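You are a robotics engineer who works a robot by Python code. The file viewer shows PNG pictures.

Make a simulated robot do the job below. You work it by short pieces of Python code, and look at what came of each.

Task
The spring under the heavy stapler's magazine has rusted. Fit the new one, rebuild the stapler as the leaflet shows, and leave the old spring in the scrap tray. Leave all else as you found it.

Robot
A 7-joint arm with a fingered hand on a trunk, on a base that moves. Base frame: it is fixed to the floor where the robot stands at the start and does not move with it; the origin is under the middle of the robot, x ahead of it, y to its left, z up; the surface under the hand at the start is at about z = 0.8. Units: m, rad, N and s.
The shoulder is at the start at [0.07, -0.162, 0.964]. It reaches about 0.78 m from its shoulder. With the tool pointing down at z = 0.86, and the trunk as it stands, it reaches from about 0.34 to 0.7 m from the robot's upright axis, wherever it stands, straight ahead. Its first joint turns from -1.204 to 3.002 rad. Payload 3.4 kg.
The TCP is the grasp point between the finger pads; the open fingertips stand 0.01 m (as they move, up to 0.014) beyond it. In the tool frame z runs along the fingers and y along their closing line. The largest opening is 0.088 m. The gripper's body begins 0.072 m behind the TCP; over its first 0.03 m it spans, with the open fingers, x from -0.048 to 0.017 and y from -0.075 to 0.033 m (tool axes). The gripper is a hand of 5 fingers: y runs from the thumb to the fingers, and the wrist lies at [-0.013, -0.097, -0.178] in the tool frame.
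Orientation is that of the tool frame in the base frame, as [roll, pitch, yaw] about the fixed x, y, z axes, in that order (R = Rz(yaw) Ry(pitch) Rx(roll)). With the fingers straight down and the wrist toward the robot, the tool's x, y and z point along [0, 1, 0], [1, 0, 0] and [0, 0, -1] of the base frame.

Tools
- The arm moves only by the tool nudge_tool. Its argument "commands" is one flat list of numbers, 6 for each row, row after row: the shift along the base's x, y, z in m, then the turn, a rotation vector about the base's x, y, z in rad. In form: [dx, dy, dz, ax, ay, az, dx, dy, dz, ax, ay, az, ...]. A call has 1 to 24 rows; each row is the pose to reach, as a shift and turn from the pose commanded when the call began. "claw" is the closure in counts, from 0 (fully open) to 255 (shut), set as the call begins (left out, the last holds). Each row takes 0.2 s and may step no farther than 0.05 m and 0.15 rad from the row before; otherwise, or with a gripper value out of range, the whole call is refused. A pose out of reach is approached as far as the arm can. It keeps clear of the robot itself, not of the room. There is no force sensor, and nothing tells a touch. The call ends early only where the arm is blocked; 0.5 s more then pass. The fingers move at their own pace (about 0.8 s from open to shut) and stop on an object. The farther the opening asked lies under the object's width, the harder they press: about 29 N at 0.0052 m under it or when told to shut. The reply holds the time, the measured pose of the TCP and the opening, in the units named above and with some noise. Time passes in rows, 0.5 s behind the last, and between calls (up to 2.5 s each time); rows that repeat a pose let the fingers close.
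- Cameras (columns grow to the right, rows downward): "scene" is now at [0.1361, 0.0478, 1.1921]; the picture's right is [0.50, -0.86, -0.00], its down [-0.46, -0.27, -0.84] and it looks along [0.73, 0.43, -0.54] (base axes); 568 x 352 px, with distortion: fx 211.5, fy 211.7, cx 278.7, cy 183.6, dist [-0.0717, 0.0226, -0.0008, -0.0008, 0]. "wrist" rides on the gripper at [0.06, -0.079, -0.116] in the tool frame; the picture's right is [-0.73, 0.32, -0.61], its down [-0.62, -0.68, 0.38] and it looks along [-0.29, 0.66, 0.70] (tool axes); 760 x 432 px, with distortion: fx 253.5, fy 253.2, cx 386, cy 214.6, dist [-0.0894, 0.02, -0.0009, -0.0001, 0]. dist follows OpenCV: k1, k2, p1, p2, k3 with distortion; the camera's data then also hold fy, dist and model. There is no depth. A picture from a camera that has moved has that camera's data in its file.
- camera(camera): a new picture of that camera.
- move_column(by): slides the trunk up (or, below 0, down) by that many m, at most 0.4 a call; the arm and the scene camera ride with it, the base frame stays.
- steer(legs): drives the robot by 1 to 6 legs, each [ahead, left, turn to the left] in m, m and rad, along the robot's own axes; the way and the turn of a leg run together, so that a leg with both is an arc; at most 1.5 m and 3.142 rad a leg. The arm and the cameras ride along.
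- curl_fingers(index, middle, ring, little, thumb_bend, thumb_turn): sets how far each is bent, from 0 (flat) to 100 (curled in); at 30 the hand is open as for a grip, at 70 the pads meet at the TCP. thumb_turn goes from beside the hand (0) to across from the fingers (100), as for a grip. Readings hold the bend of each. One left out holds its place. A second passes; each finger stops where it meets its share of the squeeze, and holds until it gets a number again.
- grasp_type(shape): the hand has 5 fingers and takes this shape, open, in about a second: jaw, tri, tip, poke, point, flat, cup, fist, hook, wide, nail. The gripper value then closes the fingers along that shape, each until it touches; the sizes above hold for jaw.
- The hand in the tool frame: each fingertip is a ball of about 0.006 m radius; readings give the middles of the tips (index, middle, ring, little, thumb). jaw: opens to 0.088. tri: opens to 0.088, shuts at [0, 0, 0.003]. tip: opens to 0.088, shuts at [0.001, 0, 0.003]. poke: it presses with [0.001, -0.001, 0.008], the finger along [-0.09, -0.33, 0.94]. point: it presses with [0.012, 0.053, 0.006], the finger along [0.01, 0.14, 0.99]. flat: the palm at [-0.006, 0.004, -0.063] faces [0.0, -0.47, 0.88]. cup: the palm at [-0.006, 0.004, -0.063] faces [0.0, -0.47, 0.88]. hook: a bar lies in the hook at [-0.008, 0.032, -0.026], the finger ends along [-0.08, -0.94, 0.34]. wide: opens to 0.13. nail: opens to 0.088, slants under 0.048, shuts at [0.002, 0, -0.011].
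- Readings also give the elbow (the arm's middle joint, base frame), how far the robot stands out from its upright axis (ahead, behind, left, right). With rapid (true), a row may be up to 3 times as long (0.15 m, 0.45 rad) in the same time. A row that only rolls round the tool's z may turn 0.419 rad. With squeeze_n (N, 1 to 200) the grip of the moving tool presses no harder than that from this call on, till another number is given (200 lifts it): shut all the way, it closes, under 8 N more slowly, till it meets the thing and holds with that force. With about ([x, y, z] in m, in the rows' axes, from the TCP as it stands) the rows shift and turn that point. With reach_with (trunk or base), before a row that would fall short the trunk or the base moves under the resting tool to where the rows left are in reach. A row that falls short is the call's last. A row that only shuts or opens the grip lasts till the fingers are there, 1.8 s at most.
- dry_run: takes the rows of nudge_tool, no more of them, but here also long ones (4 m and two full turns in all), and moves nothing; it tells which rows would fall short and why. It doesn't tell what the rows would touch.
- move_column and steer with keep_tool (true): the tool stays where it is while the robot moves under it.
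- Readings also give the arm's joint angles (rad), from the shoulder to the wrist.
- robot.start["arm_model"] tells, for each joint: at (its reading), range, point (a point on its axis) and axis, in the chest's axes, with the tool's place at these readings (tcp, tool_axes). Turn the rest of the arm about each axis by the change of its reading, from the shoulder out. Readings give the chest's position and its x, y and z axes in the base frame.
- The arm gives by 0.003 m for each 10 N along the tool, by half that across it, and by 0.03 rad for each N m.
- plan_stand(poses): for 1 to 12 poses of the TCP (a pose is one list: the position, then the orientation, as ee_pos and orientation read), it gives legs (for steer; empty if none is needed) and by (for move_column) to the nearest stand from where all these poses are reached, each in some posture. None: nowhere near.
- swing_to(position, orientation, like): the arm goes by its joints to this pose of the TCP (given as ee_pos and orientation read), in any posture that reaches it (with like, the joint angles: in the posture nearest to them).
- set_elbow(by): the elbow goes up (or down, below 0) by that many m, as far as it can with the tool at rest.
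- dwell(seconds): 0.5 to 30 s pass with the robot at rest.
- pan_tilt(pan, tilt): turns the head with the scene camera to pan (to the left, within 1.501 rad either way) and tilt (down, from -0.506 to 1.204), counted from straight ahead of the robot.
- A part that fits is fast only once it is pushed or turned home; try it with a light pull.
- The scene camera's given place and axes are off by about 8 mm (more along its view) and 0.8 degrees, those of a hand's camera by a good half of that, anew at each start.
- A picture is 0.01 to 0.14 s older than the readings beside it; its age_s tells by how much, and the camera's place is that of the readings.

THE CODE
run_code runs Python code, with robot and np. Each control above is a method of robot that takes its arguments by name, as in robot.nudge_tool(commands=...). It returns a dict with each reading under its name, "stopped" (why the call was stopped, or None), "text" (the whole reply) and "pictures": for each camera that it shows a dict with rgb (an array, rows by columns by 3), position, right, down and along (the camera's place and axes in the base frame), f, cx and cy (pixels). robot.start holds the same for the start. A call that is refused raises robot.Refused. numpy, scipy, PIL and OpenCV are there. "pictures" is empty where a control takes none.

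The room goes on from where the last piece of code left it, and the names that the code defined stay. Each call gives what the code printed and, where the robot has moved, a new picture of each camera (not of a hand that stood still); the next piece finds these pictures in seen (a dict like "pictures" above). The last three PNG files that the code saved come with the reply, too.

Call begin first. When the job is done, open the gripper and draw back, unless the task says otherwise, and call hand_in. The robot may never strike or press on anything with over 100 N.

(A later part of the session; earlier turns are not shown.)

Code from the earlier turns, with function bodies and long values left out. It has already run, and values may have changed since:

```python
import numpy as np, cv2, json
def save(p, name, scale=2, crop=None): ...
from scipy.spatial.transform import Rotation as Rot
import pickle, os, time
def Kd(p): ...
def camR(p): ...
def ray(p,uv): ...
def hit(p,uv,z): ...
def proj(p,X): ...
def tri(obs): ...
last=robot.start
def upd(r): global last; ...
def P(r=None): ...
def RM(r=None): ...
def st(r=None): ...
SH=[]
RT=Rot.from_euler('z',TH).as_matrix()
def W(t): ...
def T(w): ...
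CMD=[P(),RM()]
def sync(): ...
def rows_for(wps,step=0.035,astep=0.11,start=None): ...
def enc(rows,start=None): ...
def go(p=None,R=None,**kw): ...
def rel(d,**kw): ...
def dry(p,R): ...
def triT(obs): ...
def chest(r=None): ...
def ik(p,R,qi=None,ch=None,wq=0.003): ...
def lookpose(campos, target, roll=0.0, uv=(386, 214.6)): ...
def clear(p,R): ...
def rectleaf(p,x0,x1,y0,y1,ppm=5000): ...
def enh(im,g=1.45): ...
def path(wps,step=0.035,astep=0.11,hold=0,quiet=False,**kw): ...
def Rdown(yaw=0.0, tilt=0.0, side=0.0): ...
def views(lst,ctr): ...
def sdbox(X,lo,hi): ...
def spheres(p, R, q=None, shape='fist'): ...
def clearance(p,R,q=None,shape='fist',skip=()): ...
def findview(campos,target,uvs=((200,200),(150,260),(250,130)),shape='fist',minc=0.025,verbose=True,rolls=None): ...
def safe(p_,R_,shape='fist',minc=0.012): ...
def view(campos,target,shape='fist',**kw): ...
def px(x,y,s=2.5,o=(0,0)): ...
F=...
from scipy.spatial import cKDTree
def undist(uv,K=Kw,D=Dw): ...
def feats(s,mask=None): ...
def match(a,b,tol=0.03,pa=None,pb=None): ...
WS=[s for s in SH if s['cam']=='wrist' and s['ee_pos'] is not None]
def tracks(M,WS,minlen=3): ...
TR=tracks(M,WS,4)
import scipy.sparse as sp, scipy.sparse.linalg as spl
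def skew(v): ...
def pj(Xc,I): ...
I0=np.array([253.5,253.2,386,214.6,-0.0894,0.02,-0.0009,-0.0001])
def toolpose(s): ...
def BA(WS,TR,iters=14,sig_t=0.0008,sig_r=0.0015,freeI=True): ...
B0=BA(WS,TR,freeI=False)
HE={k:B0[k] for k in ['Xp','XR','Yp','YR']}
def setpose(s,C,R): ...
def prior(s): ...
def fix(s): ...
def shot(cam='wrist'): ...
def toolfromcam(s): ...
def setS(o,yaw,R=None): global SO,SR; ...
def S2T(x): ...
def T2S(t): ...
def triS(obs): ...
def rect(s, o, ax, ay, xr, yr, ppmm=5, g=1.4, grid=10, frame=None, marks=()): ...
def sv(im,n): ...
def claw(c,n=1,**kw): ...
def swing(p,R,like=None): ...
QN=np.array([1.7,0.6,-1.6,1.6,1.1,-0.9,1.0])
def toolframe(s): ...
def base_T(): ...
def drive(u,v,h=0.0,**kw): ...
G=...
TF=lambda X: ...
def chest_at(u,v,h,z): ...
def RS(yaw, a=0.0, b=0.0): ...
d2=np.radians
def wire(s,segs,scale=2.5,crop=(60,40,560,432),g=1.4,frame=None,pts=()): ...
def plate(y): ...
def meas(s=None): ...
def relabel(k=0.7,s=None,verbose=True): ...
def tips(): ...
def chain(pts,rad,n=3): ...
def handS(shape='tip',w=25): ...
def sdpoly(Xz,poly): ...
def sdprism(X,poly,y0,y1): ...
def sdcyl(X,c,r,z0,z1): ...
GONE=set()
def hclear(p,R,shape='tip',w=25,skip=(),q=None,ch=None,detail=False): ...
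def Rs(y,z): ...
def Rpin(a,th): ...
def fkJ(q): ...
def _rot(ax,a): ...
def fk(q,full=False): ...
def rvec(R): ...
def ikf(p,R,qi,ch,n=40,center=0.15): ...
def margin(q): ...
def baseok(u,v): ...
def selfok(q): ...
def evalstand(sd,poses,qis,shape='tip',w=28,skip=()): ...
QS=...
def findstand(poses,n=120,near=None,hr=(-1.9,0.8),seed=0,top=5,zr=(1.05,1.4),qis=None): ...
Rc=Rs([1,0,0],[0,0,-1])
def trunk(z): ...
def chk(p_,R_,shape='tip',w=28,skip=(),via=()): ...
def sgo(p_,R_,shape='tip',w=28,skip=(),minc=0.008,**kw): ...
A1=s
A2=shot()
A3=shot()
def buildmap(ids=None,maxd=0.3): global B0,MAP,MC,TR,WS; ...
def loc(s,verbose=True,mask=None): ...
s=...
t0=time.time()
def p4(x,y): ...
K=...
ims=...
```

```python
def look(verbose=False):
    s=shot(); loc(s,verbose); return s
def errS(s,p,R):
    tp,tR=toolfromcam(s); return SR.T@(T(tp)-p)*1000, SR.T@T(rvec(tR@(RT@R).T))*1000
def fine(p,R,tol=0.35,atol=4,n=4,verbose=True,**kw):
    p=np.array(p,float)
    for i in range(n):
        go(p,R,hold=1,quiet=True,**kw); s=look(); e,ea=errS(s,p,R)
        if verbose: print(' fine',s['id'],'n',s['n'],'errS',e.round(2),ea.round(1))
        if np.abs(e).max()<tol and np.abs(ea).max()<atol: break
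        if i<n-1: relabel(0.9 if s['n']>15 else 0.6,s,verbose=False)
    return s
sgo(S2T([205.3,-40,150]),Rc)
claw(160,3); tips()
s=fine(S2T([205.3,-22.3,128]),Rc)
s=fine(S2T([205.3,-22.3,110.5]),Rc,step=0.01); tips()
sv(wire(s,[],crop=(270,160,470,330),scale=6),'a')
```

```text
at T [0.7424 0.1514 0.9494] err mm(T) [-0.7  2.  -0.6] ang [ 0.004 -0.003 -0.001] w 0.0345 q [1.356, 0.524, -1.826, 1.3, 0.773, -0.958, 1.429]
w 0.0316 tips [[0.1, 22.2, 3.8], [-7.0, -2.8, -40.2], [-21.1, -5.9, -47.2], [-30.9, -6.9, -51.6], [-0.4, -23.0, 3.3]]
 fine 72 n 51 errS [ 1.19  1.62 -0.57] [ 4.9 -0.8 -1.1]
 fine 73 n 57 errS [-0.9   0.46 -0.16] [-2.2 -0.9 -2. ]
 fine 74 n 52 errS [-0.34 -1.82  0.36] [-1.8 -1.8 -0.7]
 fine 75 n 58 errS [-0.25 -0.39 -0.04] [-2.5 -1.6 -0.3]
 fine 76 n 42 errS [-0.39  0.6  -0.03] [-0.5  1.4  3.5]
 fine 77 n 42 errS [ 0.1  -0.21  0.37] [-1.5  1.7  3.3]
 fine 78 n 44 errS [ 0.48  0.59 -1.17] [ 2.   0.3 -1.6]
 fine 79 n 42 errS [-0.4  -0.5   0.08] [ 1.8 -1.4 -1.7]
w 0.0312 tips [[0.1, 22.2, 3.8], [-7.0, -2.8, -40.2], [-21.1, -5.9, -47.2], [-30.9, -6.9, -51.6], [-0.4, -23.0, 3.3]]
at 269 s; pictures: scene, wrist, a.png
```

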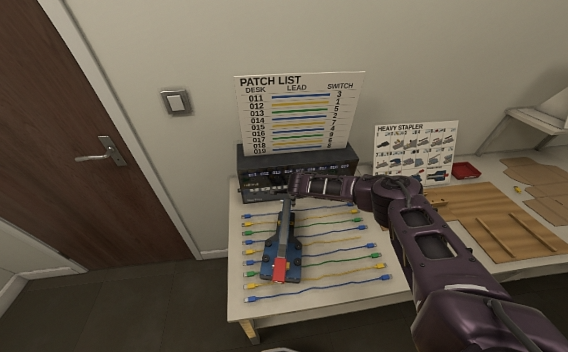

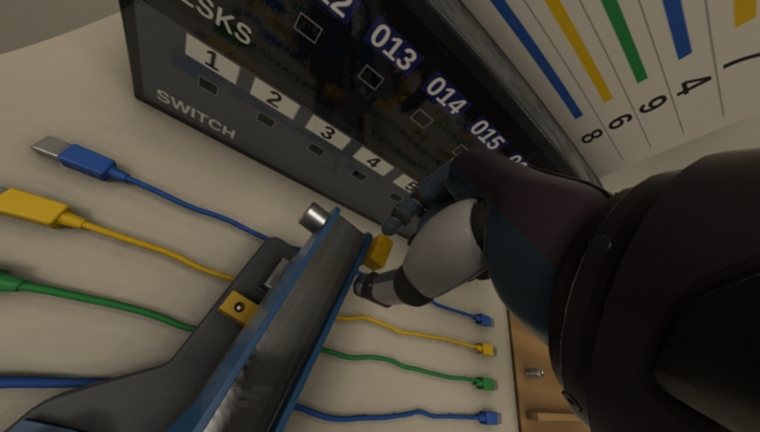

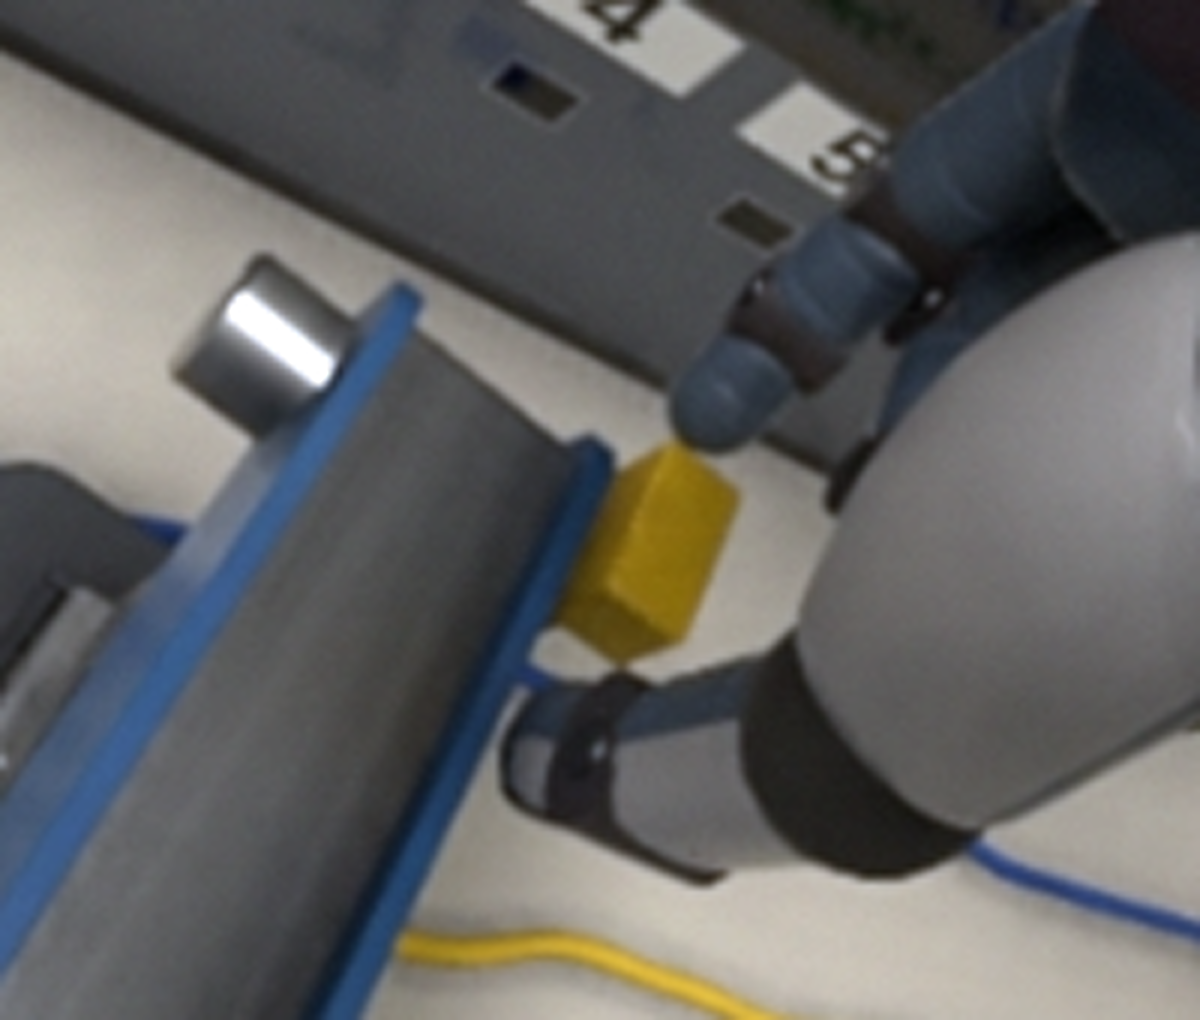

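```python
def zoom(s,crop=(300,180,450,320),scale=4,g=1.5): 
    return cv2.resize(enh(s['rgb'],g)[crop[1]:crop[3],crop[0]:crop[2]],None,fx=scale,fy=scale,interpolation=cv2.INTER_CUBIC)
def grid(ims,n=2):
    ims=list(ims)
    while len(ims)%n: ims.append(np.zeros_like(ims[0]))
    return np.vstack([np.hstack(ims[i:i+n]) for i in range(0,len(ims),n)])
def posS(s): return T2S(T(toolfromcam(s)[0]))
def cmdS(): return T2S(T(CMD[0]))
def relS(d,**kw): return rel(SR@np.array(d,float)/1000,**kw)
claw(255,5,squeeze_n=15); tips(); g0=look(); print(posS(g0),cmdS())
L=[g0]
for i in range(3):
    relS([0,0,1.5],hold=1,quiet=True); s=look(); L.append(s); print(posS(s).round(1),cmdS().round(1),last['grip_width'])
tips()
sv(grid([zoom(s) for s in L]),'a')
```

```text
w 0.0114 tips [[-0.2, 13.3, 3.0], [-7.2, -3.0, -48.4], [-20.0, -5.6, -52.8], [-30.2, -6.6, -57.7], [1.2, -13.1, 2.5]]
[204.9331 -22.5606 110.5385] [205.3 -22.3 110.5]
[205.2 -23.3 112.3] [205.3 -22.3 112. ] 0.0118
[205.3 -23.  113.7] [205.3 -22.3 113.5] 0.0118
[205.3 -22.9 115.1] [205.3 -22.3 115. ] 0.0118
w 0.0118 tips [[-0.2, 13.3, 3.0], [-7.2, -1.8, -48.9], [-21.4, -5.0, -54.7], [-30.3, -5.4, -59.4], [0.1, -14.6, 3.0]]
at 273 s; pictures: scene, wrist, a.png
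```

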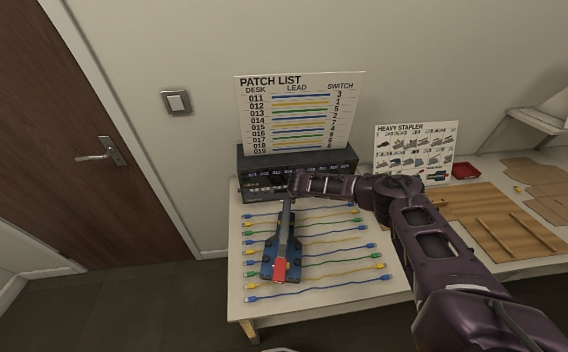

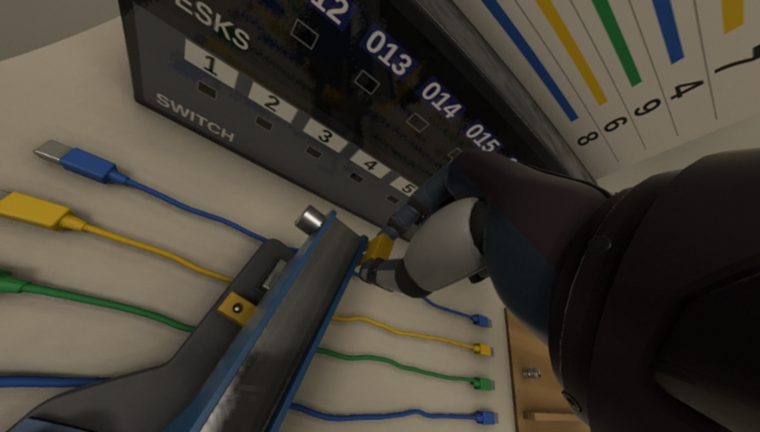

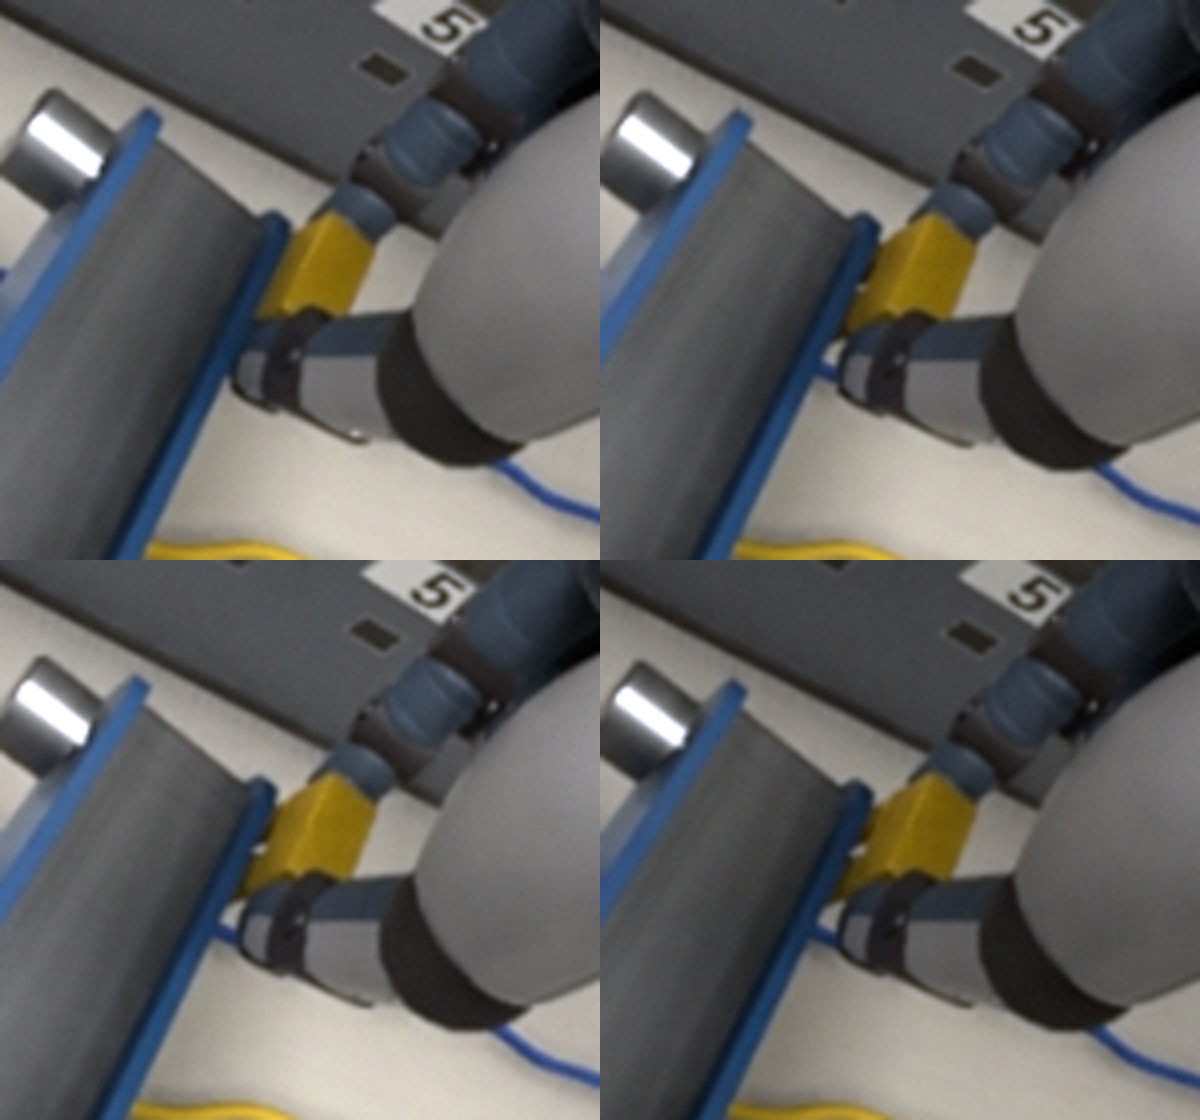

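```python
relS([0,0,12],step=0.003,hold=1,quiet=True); s1_=look(); print(posS(s1_))
relS([0,0,25],step=0.01,hold=1,quiet=True); s2_=look(); print(posS(s2_)); tips()
def boxe(lo,hi):
    x0,y0,z0=lo;x1,y1,z1=hi
    return [[(x0,y0,z),(x1,y0,z),(x1,y1,z),(x0,y1,z),(x0,y0,z)] for z in(z0,z1)]+[[(x,y,z0),(x,y,z1)] for x in(x0,x1) for y in(y0,y1)]
# clip model, origin = head centre, S axes
CLIP=boxe((-10,-5.1,-5.9),(10,5.1,5.9))+boxe((-9,2.1,-19.4),(-3.1,5.1,-5.9))+boxe((3.1,2.1,-19.4),(9,5.1,-5.9))
def xf(segs,t,R=np.eye(3)): return [np.array(sg,float)@R.T+np.array(t) for sg in segs]
def tframe(s):
    tp,tR=toolfromcam(s); return lambda X:(tp+np.array(X,float)/1000@tR.T)@RT
def S2tool(s,t,R=np.eye(3)):
    tp,tR=toolfromcam(s); return tR.T@(W(S2T(t))-tp)*1000, tR.T@RT@SR@R
tc,Rc_=S2tool(g0,[205.3,-21.5,107.4]); print(tc,Rc_)
cr=(330,205,420,305)
sv(grid([wire(g0,xf(CLIP,tc,Rc_),7,cr,1.6,tframe(g0)),wire(s2_,xf(CLIP,tc,Rc_),7,cr,1.6,tframe(s2_)),zoom(s1_,cr,7,1.6),zoom(s2_,cr,7,1.6)]),'a')
FC={'g0':g0,'up':s2_}
```

```text
[205.5148 -22.6941 128.7206]
[204.9095 -23.2007 153.043 ]
w 0.0118 tips [[-0.2, 13.3, 3.0], [-7.2, -1.8, -48.9], [-21.4, -5.0, -54.7], [-30.3, -5.4, -59.4], [0.1, -14.6, 3.0]]
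[1.0563 0.3638 3.1403] [[ 0.0015  1.      0.0015]
 [ 1.     -0.0015  0.0005]
 [ 0.0005  0.0015 -1.    ]]
at 275 s; pictures: scene, wrist, a.png
```

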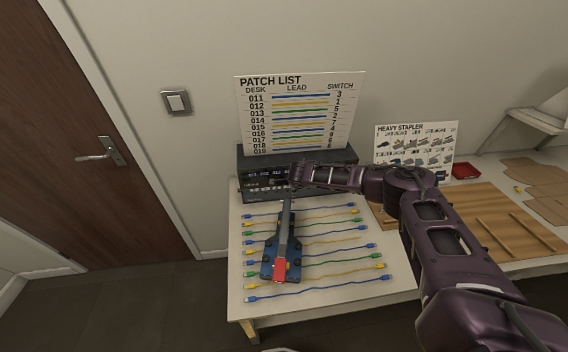

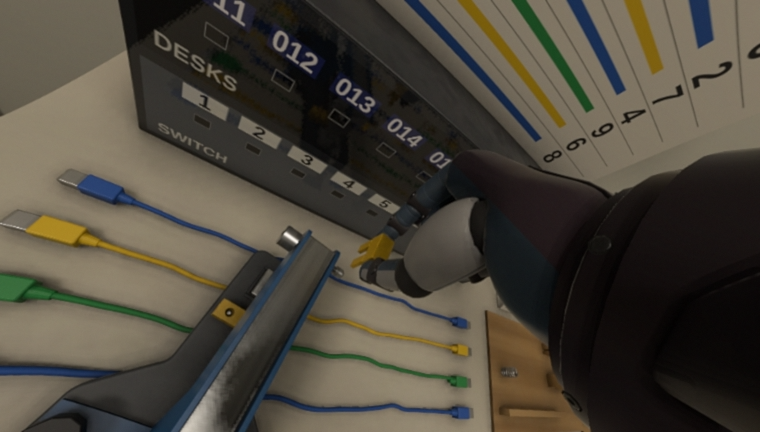

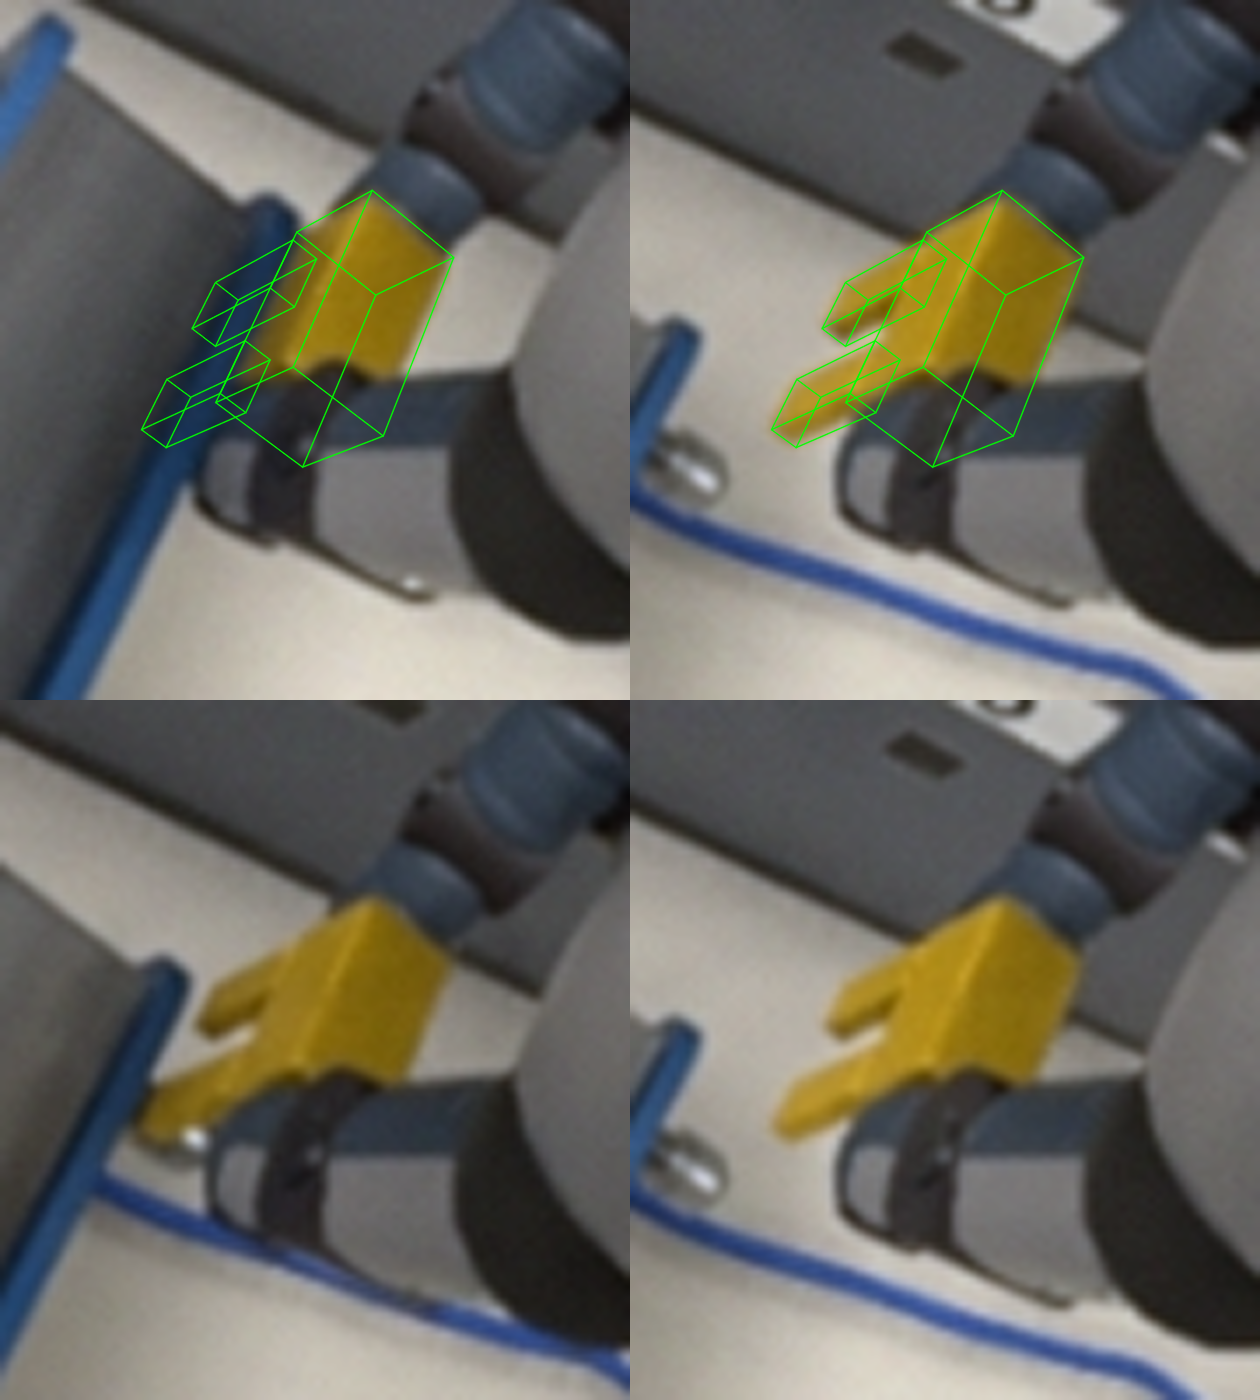

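```python
for k,o in G.items(): print(k,triT([(SH[i],px(*uv)) for i,uv in o.items()])[0])
Rslot=RS(d2(90))
o=findstand([(np.array([0.774,-0.40,0.835]),Rslot),(np.array([0.774,-0.44,0.835]),Rslot),(np.array([0.774,-0.42,0.90]),Rslot)],n=120,hr=(-0.3,0.9),qis=[QN,QS[3]],zr=(1.0,1.3))
print(hclear(np.array([0.774,-0.40,0.835]),Rslot,detail=True))
```

```text
h1 [ 0.7106 -0.4024  0.8357]
h2 [ 0.7103 -0.4474  0.8355]
h3 [ 0.7099 -0.4975  0.8355]
blkTL [ 0.6987 -0.383   0.8352]
blkBL [ 0.6985 -0.3828  0.8084]
slotA [ 0.7685 -0.384   0.8244]
slotB [ 0.7694 -0.4625  0.8265]
slotbase [ 0.7613 -0.3836  0.8074]
[ 0.14 -0.49  0.59  1.21] 0.45 [ 1.21  0.78 -1.69  0.85  2.32 -0.82 -1.31]
[ 0.13 -0.64  0.87  1.18] 0.45 [ 1.25  0.83 -1.64  0.79  2.25 -0.8  -1.1 ]
[ 0.13 -0.52  0.59  1.21] 0.43 [ 1.17  0.64 -1.55  0.68  2.22 -0.89 -1.31]
[ 0.12 -0.6   0.86  1.15] 0.45 [ 1.3   0.95 -1.65  0.88  2.24 -0.85 -1.1 ]
[ 0.14 -0.43  0.54  1.16] 0.42 [ 1.3   0.9  -1.67  1.    2.25 -0.91 -1.26]
{'slot': np.float64(-0.5), 'board': np.float64(18.5), 'table': np.float64(23.5), 'block': np.float64(43.4)}
at 275 s; pictures: none, as the robot has not moved
```

```python
GONE.add('fclip')
def handrel(fw,lf,z,yaw=0.0,a=0.0,b=0.0):
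    u,v,h=base_T(); return np.array([u+fw*np.cos(h)-lf*np.sin(h),v+fw*np.sin(h)+lf*np.cos(h),z]),RS(h+yaw,a,b)
sgo(S2T([150,-60,220]),Rc)
sgo(*handrel(0.45,-0.15,1.02,0.4))
drive(0.135,-0.46,0.55)
trunk(1.2)
upd(robot.pan_tilt(pan=-0.45,tilt=0.7))
sgo([0.70,-0.41,0.93],Rslot)
s=fine([0.7737,-0.40,0.875],Rslot,n=3)
def railT(): return boxe((760.5,-462.5,825.5),(767,-382.5,825.5))[:1]+boxe((771,-462.5,825.5),(783,-382.5,825.5))[:1]
sv(grid([wire(s,railT(),5,(280,180,480,360),1.4,TF)],1),'a')
sv(rect(s,[0,0,825.5],[0,-1,0],[1,0,0],(370,470),(745,800),10,frame=TF,g=1.2,grid=5),'b')
```

```text
at T [0.6841 0.1416 1.0201] err mm(T) [-0.4 -2.6  0.1] ang [ 0.001 -0.002 -0.001] w 0.0114 q [1.496, 0.726, -1.812, 1.745, 0.782, -1.187, 1.525]
at T [0.5664 0.1509 1.0206] err mm(T) [ 1.  -0.8  0.6] ang [0.003 0.002 0.   ] w 0.0115 q [1.538, 1.049, -1.936, 2.194, 0.731, -0.869, 1.084]
base [ 0.135 -0.458  0.553] stopped None tcp [ 0.5958 -0.3468  1.0183]
chest 1.1975 tcp [ 0.5962 -0.3457  0.9201] None
at T [ 0.6979 -0.4116  0.9288] err mm(T) [-2.1 -1.6 -1.2] ang [ 0.003  0.004 -0.005] w 0.0115 q [1.613, 1.121, -1.958, 1.58, 2.093, -0.719, -0.857]
 fine 86 n 26 errS [-1.   -4.28 -0.7 ] [-0.7  5.1 -5.5]
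 fine 87 n 23 errS [ 0.71  0.72 -0.08] [ 2.8 -2.1  3.6]
 fine 88 n 26 errS [-0.03  0.84 -0.25] [-6.  -4.7  4.2]
at 293 s; pictures: scene, wrist, a.png, b.png
```

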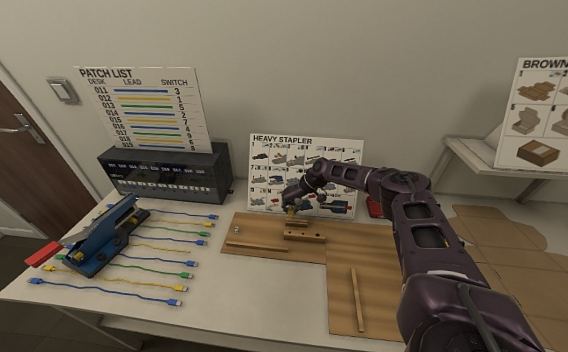

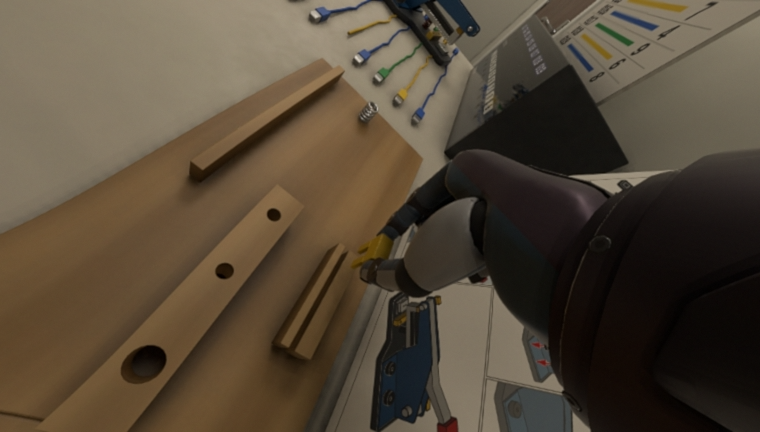

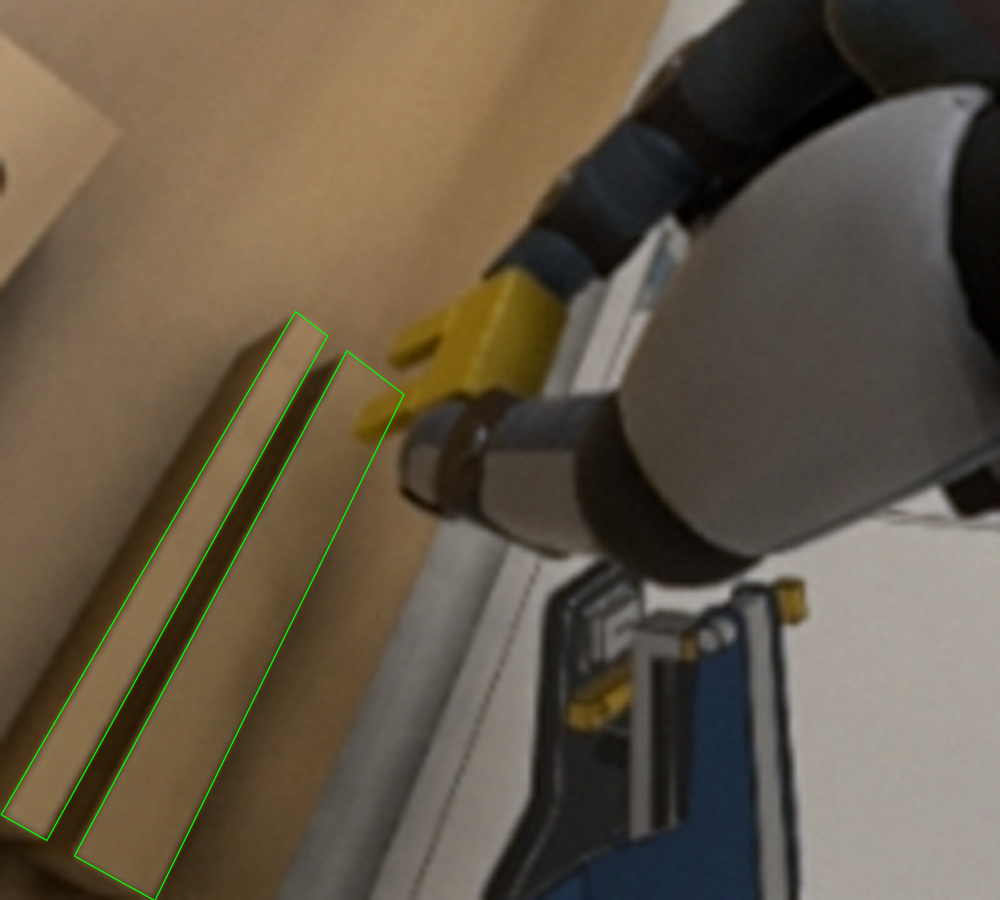

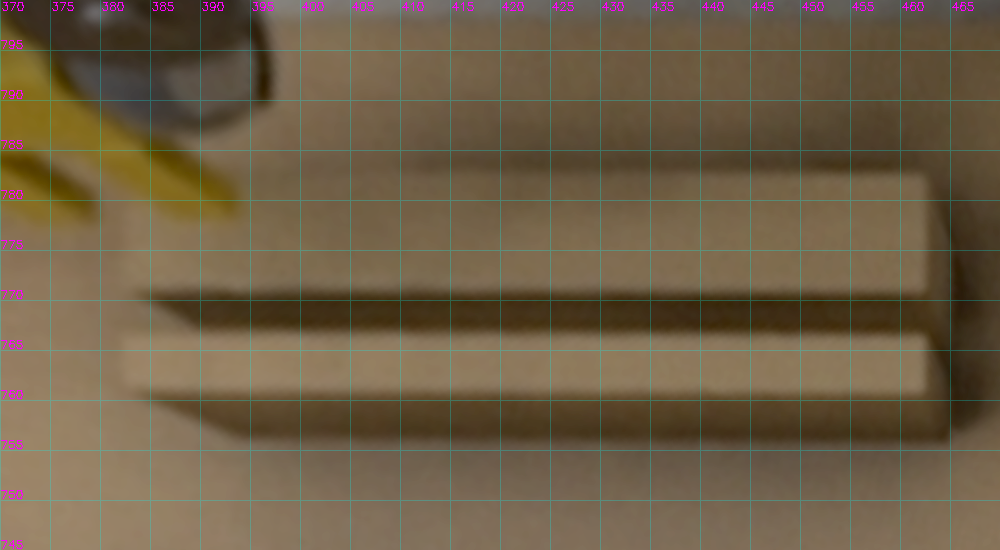

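```python
def posT(s): return T(toolfromcam(s)[0])*1000
s=fine([0.7736,-0.397,0.8505],Rslot,n=4,step=0.01,atol=8); print(posT(s))
sv(grid([wire(s,xf(CLIP,tc,Rc_),7,cr,1.8,tframe(s)),wire(s,railT(),7,cr,1.8,TF)]),'a')
```

```text
fine 89 n 24 errS [0.78 1.2  0.31] [-6.  -3.4  4.2]
 fine 90 n 17 errS [-0.36  0.94  0.38] [ 3.   0.2 -5.7]
 fine 91 n 22 errS [-0.88  0.11 -0.36] [3.5 1.6 3.4]
 fine 92 n 21 errS [ 0.95  0.24 -0.72] [-6.7  0.   3.9]
[ 774.5827 -397.0154  849.7791]
at 296 s; pictures: scene, wrist, a.png
```

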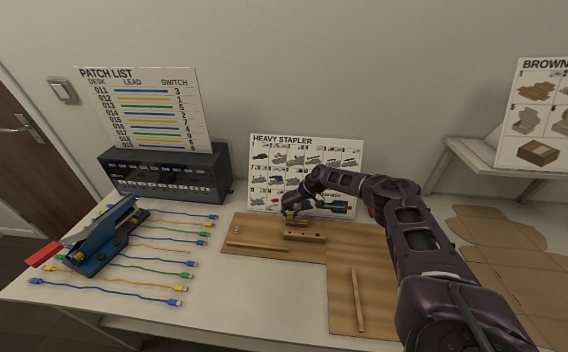

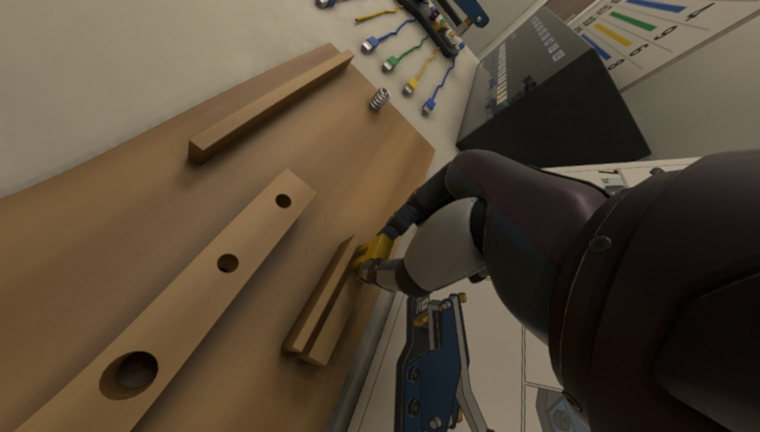

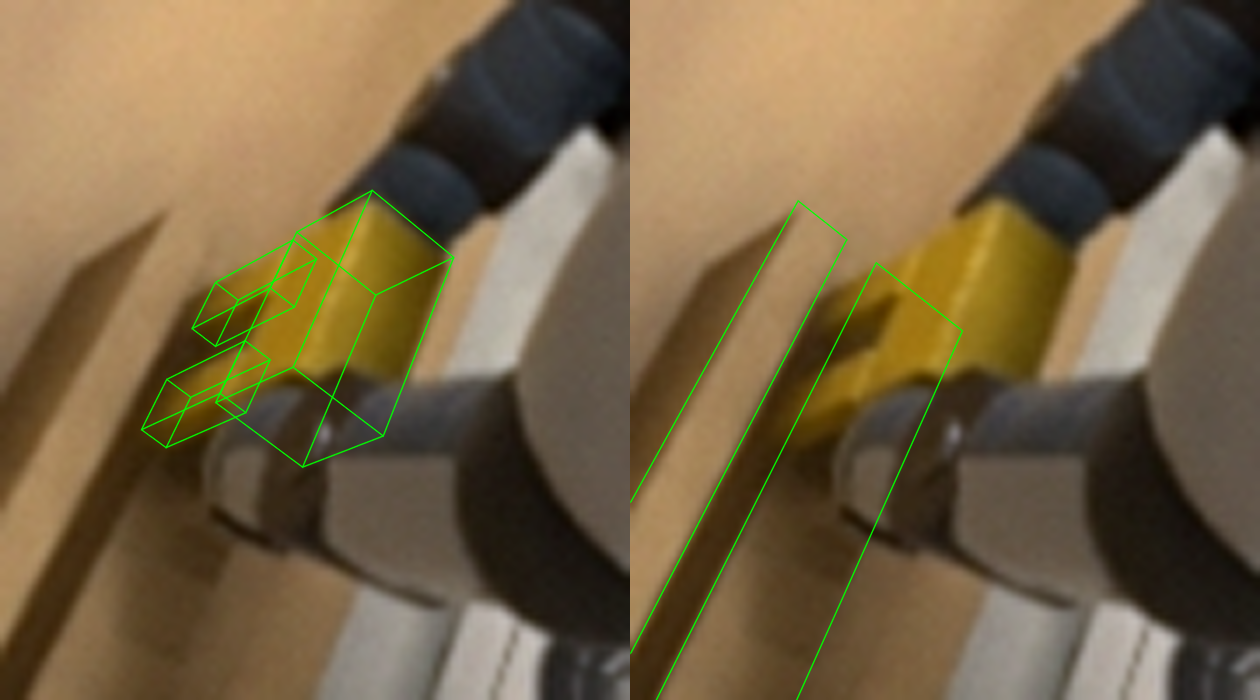

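```python
def fine(p,R,tol=0.35,atol=9,n=4,verbose=True,k=0.7,frame='S',**kw):
    p=np.array(p,float)
    for i in range(n):
        go(p,R,hold=1,quiet=True,**kw); s=look(); e,ea=errS(s,p,R)
        if frame=='T': e,ea=SR@e,SR@ea
        if verbose: print(' fine',s['id'],'n',s['n'],'err'+frame,e.round(2),ea.round(1))
        if np.all(np.abs(e)<tol) and np.abs(ea).max()<atol: break
        if i<n-1:
            tp,tR=toolfromcam(s); ee=tp-CMD[0]; CMD[0]=CMD[0]+(k if np.linalg.norm(ee)<0.002 else 0.9)*ee
            if np.abs(ea).max()>=atol: CMD[1]=Rot.from_rotvec(0.6*rvec(tR@CMD[1].T)).as_matrix()@CMD[1]
    return s
rel([-0.0012,0,0],hold=1,quiet=True); s=look(); print(posT(s)); L=[s]
for i in range(3):
    rel([0,0,-0.0015],hold=1,quiet=True); s=look(); print(posT(s)); L.append(s)
sv(grid([wire(s,xf(CLIP,tc,Rc_)[6:7]+xf(CLIP,tc,Rc_)[12:13]+xf(CLIP,tc,Rc_)[1:2],6,cr,1.8,tframe(s)) for s in L]),'a')
```

```text
[ 772.713 -396.737  850.865]
[ 773.4501 -397.2988  849.9363]
[ 773.4149 -396.7876  848.7214]
[ 772.8091 -397.0494  848.5905]
at 298 s; pictures: scene, wrist, a.png
```

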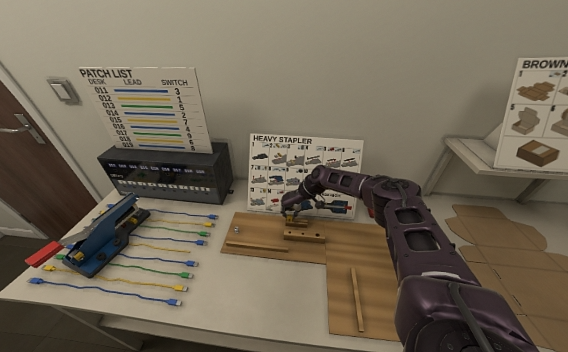

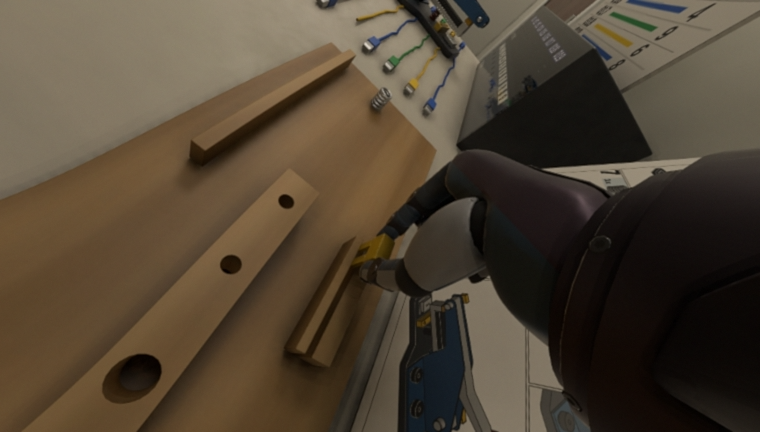

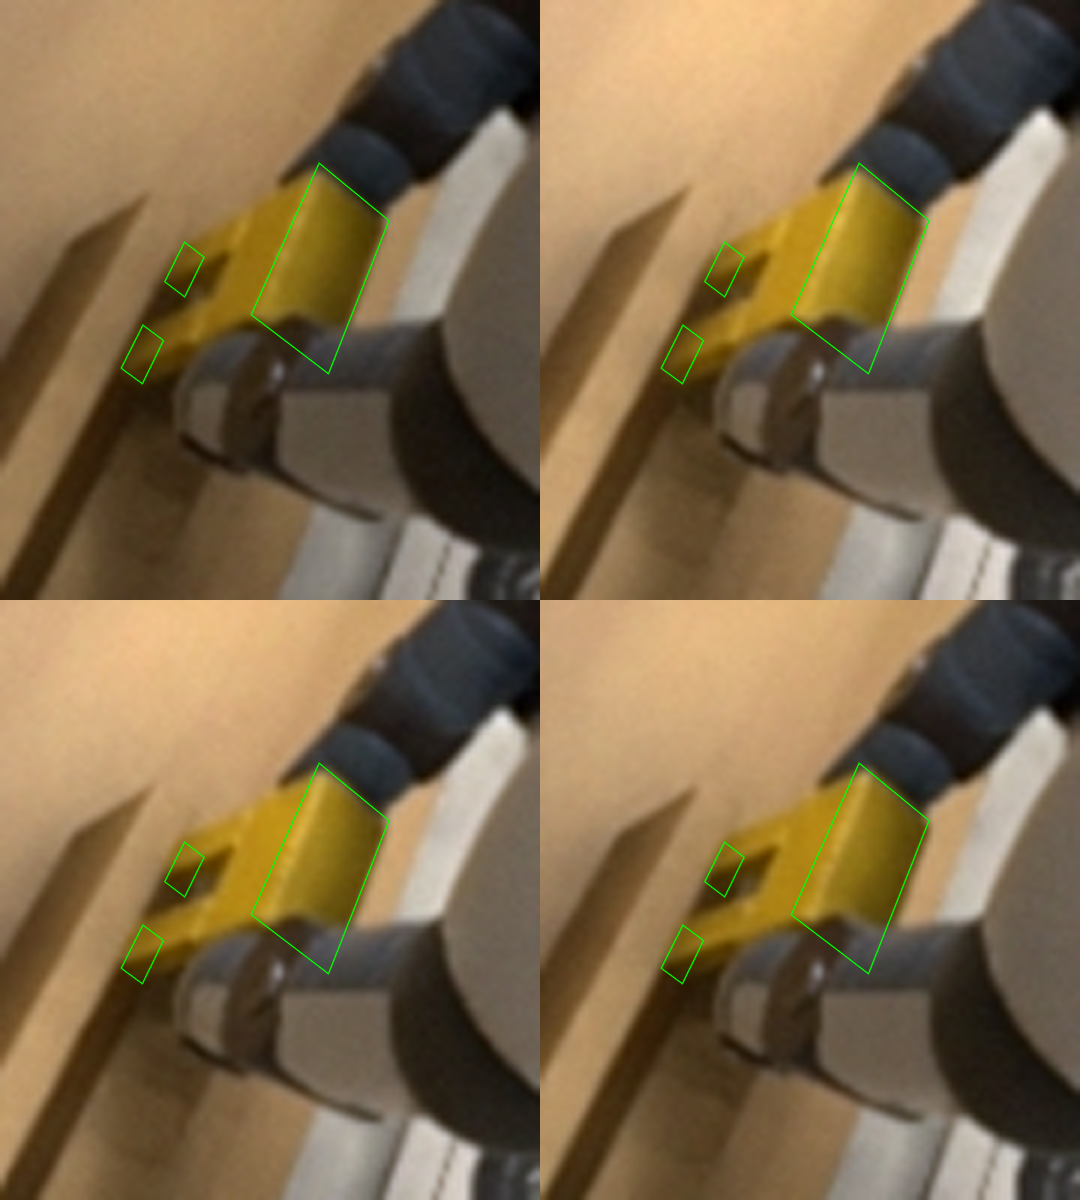

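```python
rel([0,0,0.006],hold=1,quiet=True); sA=look(); print(posT(sA))
rel([0,0,0.05],hold=1,quiet=True); sB=look()
def corners(lo,hi): return np.array([[x,y,z] for x in(lo[0],hi[0]) for y in(lo[1],hi[1]) for z in(lo[2],hi[2])],float)
CLIPB=[corners((-10,-5.1,-5.9),(10,5.1,5.9)),corners((-9,2.1,-19.4),(-3.1,5.1,-5)),corners((3.1,2.1,-19.4),(9,5.1,-5))]
def projtool(X): return pj((np.array(X,float)/1000-HE['Xp'])@HE['XR'],I0)
def rend(polys,crop,ss=8,blur=0.75):
    im=np.zeros(((crop[3]-crop[1])*ss,(crop[2]-crop[0])*ss),np.uint8)
    for u in polys:
        h=cv2.convexHull(np.round(((u-crop[:2]+0.5)*ss-0.5)*16).astype(np.int32)); cv2.fillConvexPoly(im,h,255,cv2.LINE_8,4)
    a=cv2.resize(im.astype(np.float32)/255,None,fx=1/ss,fy=1/ss,interpolation=cv2.INTER_AREA)
    return cv2.GaussianBlur(a,(0,0),blur)
def yel(s,crop):
    im=s['rgb'][crop[1]:crop[3],crop[0]:crop[2]].astype(float)+2
    return im[...,2]/im[...,0]
cr2=(340,222,405,280)
sv(grid([zoom(sA,cr2,9,1.8),zoom(sB,cr2,9,1.8)]+[cv2.resize(np.dstack([np.clip(yel(s,cr2)*255,0,255).astype(np.uint8)]*3),None,fx=9,fy=9,interpolation=cv2.INTER_NEAREST) for s in (FC['up'],sB)]),'a')
print(yel(sB,cr2)[20:44:2,8:50:2].round(2))
```

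```text
[ 772.3897 -396.9082  852.3644]
[[0.48 0.46 0.47 0.47 0.47 0.46 0.46 0.47 0.42 0.35 0.22 0.23 0.14 0.14 0.12 0.21 0.25 0.18 0.16 0.11 0.11]
 [0.47 0.48 0.47 0.47 0.47 0.47 0.44 0.36 0.24 0.18 0.17 0.17 0.15 0.15 0.14 0.24 0.19 0.18 0.15 0.13 0.11]
 [0.47 0.48 0.47 0.48 0.47 0.44 0.28 0.18 0.17 0.17 0.09 0.13 0.14 0.14 0.18 0.25 0.18 0.17 0.15 0.13 0.12]
 [0.47 0.47 0.47 0.47 0.47 0.39 0.2  0.16 0.13 0.03 0.16 0.15 0.14 0.11 0.23 0.22 0.2  0.18 0.14 0.13 0.15]
 [0.48 0.47 0.48 0.47 0.46 0.31 0.12 0.06 0.08 0.12 0.17 0.13 0.13 0.13 0.23 0.18 0.17 0.18 0.15 0.13 0.14]
 [0.47 0.47 0.47 0.48 0.46 0.24 0.08 0.22 0.38 0.29 0.13 0.12 0.12 0.19 0.21 0.17 0.18 0.16 0.13 0.13 0.16]
 [0.47 0.47 0.48 0.48 0.48 0.47 0.42 0.45 0.39 0.19 0.13 0.13 0.13 0.21 0.2  0.18 0.16 0.15 0.13 0.14 0.25]
 [0.47 0.47 0.48 0.48 0.45 0.42 0.35 0.24 0.18 0.12 0.13 0.15 0.19 0.21 0.24 0.27 0.29 0.22 0.15 0.15 0.5 ]
 [0.47 0.46 0.48 0.43 0.34 0.22 0.15 0.17 0.14 0.15 0.18 0.11 0.06 0.26 0.19 0.23 0.39 0.41 0.31 0.31 0.68]
 [0.49 0.47 0.41 0.24 0.16 0.15 0.15 0.2  0.16 0.27 0.39 0.5  0.53 0.34 0.36 0.47 0.55 0.68 0.67 0.72 0.75]
 [0.48 0.47 0.29 0.16 0.18 0.16 0.07 0.18 0.39 0.62 0.77 0.78 0.64 0.44 0.47 0.52 0.59 0.83 0.88 0.83 0.81]
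 [0.48 0.42 0.21 0.14 0.08 0.06 0.15 0.42 0.66 0.8  0.8  0.67 0.45 0.43 0.55 0.5  0.75 0.87 0.88 0.84 0.83]]
at 299 s; pictures: scene, wrist, a.png
```

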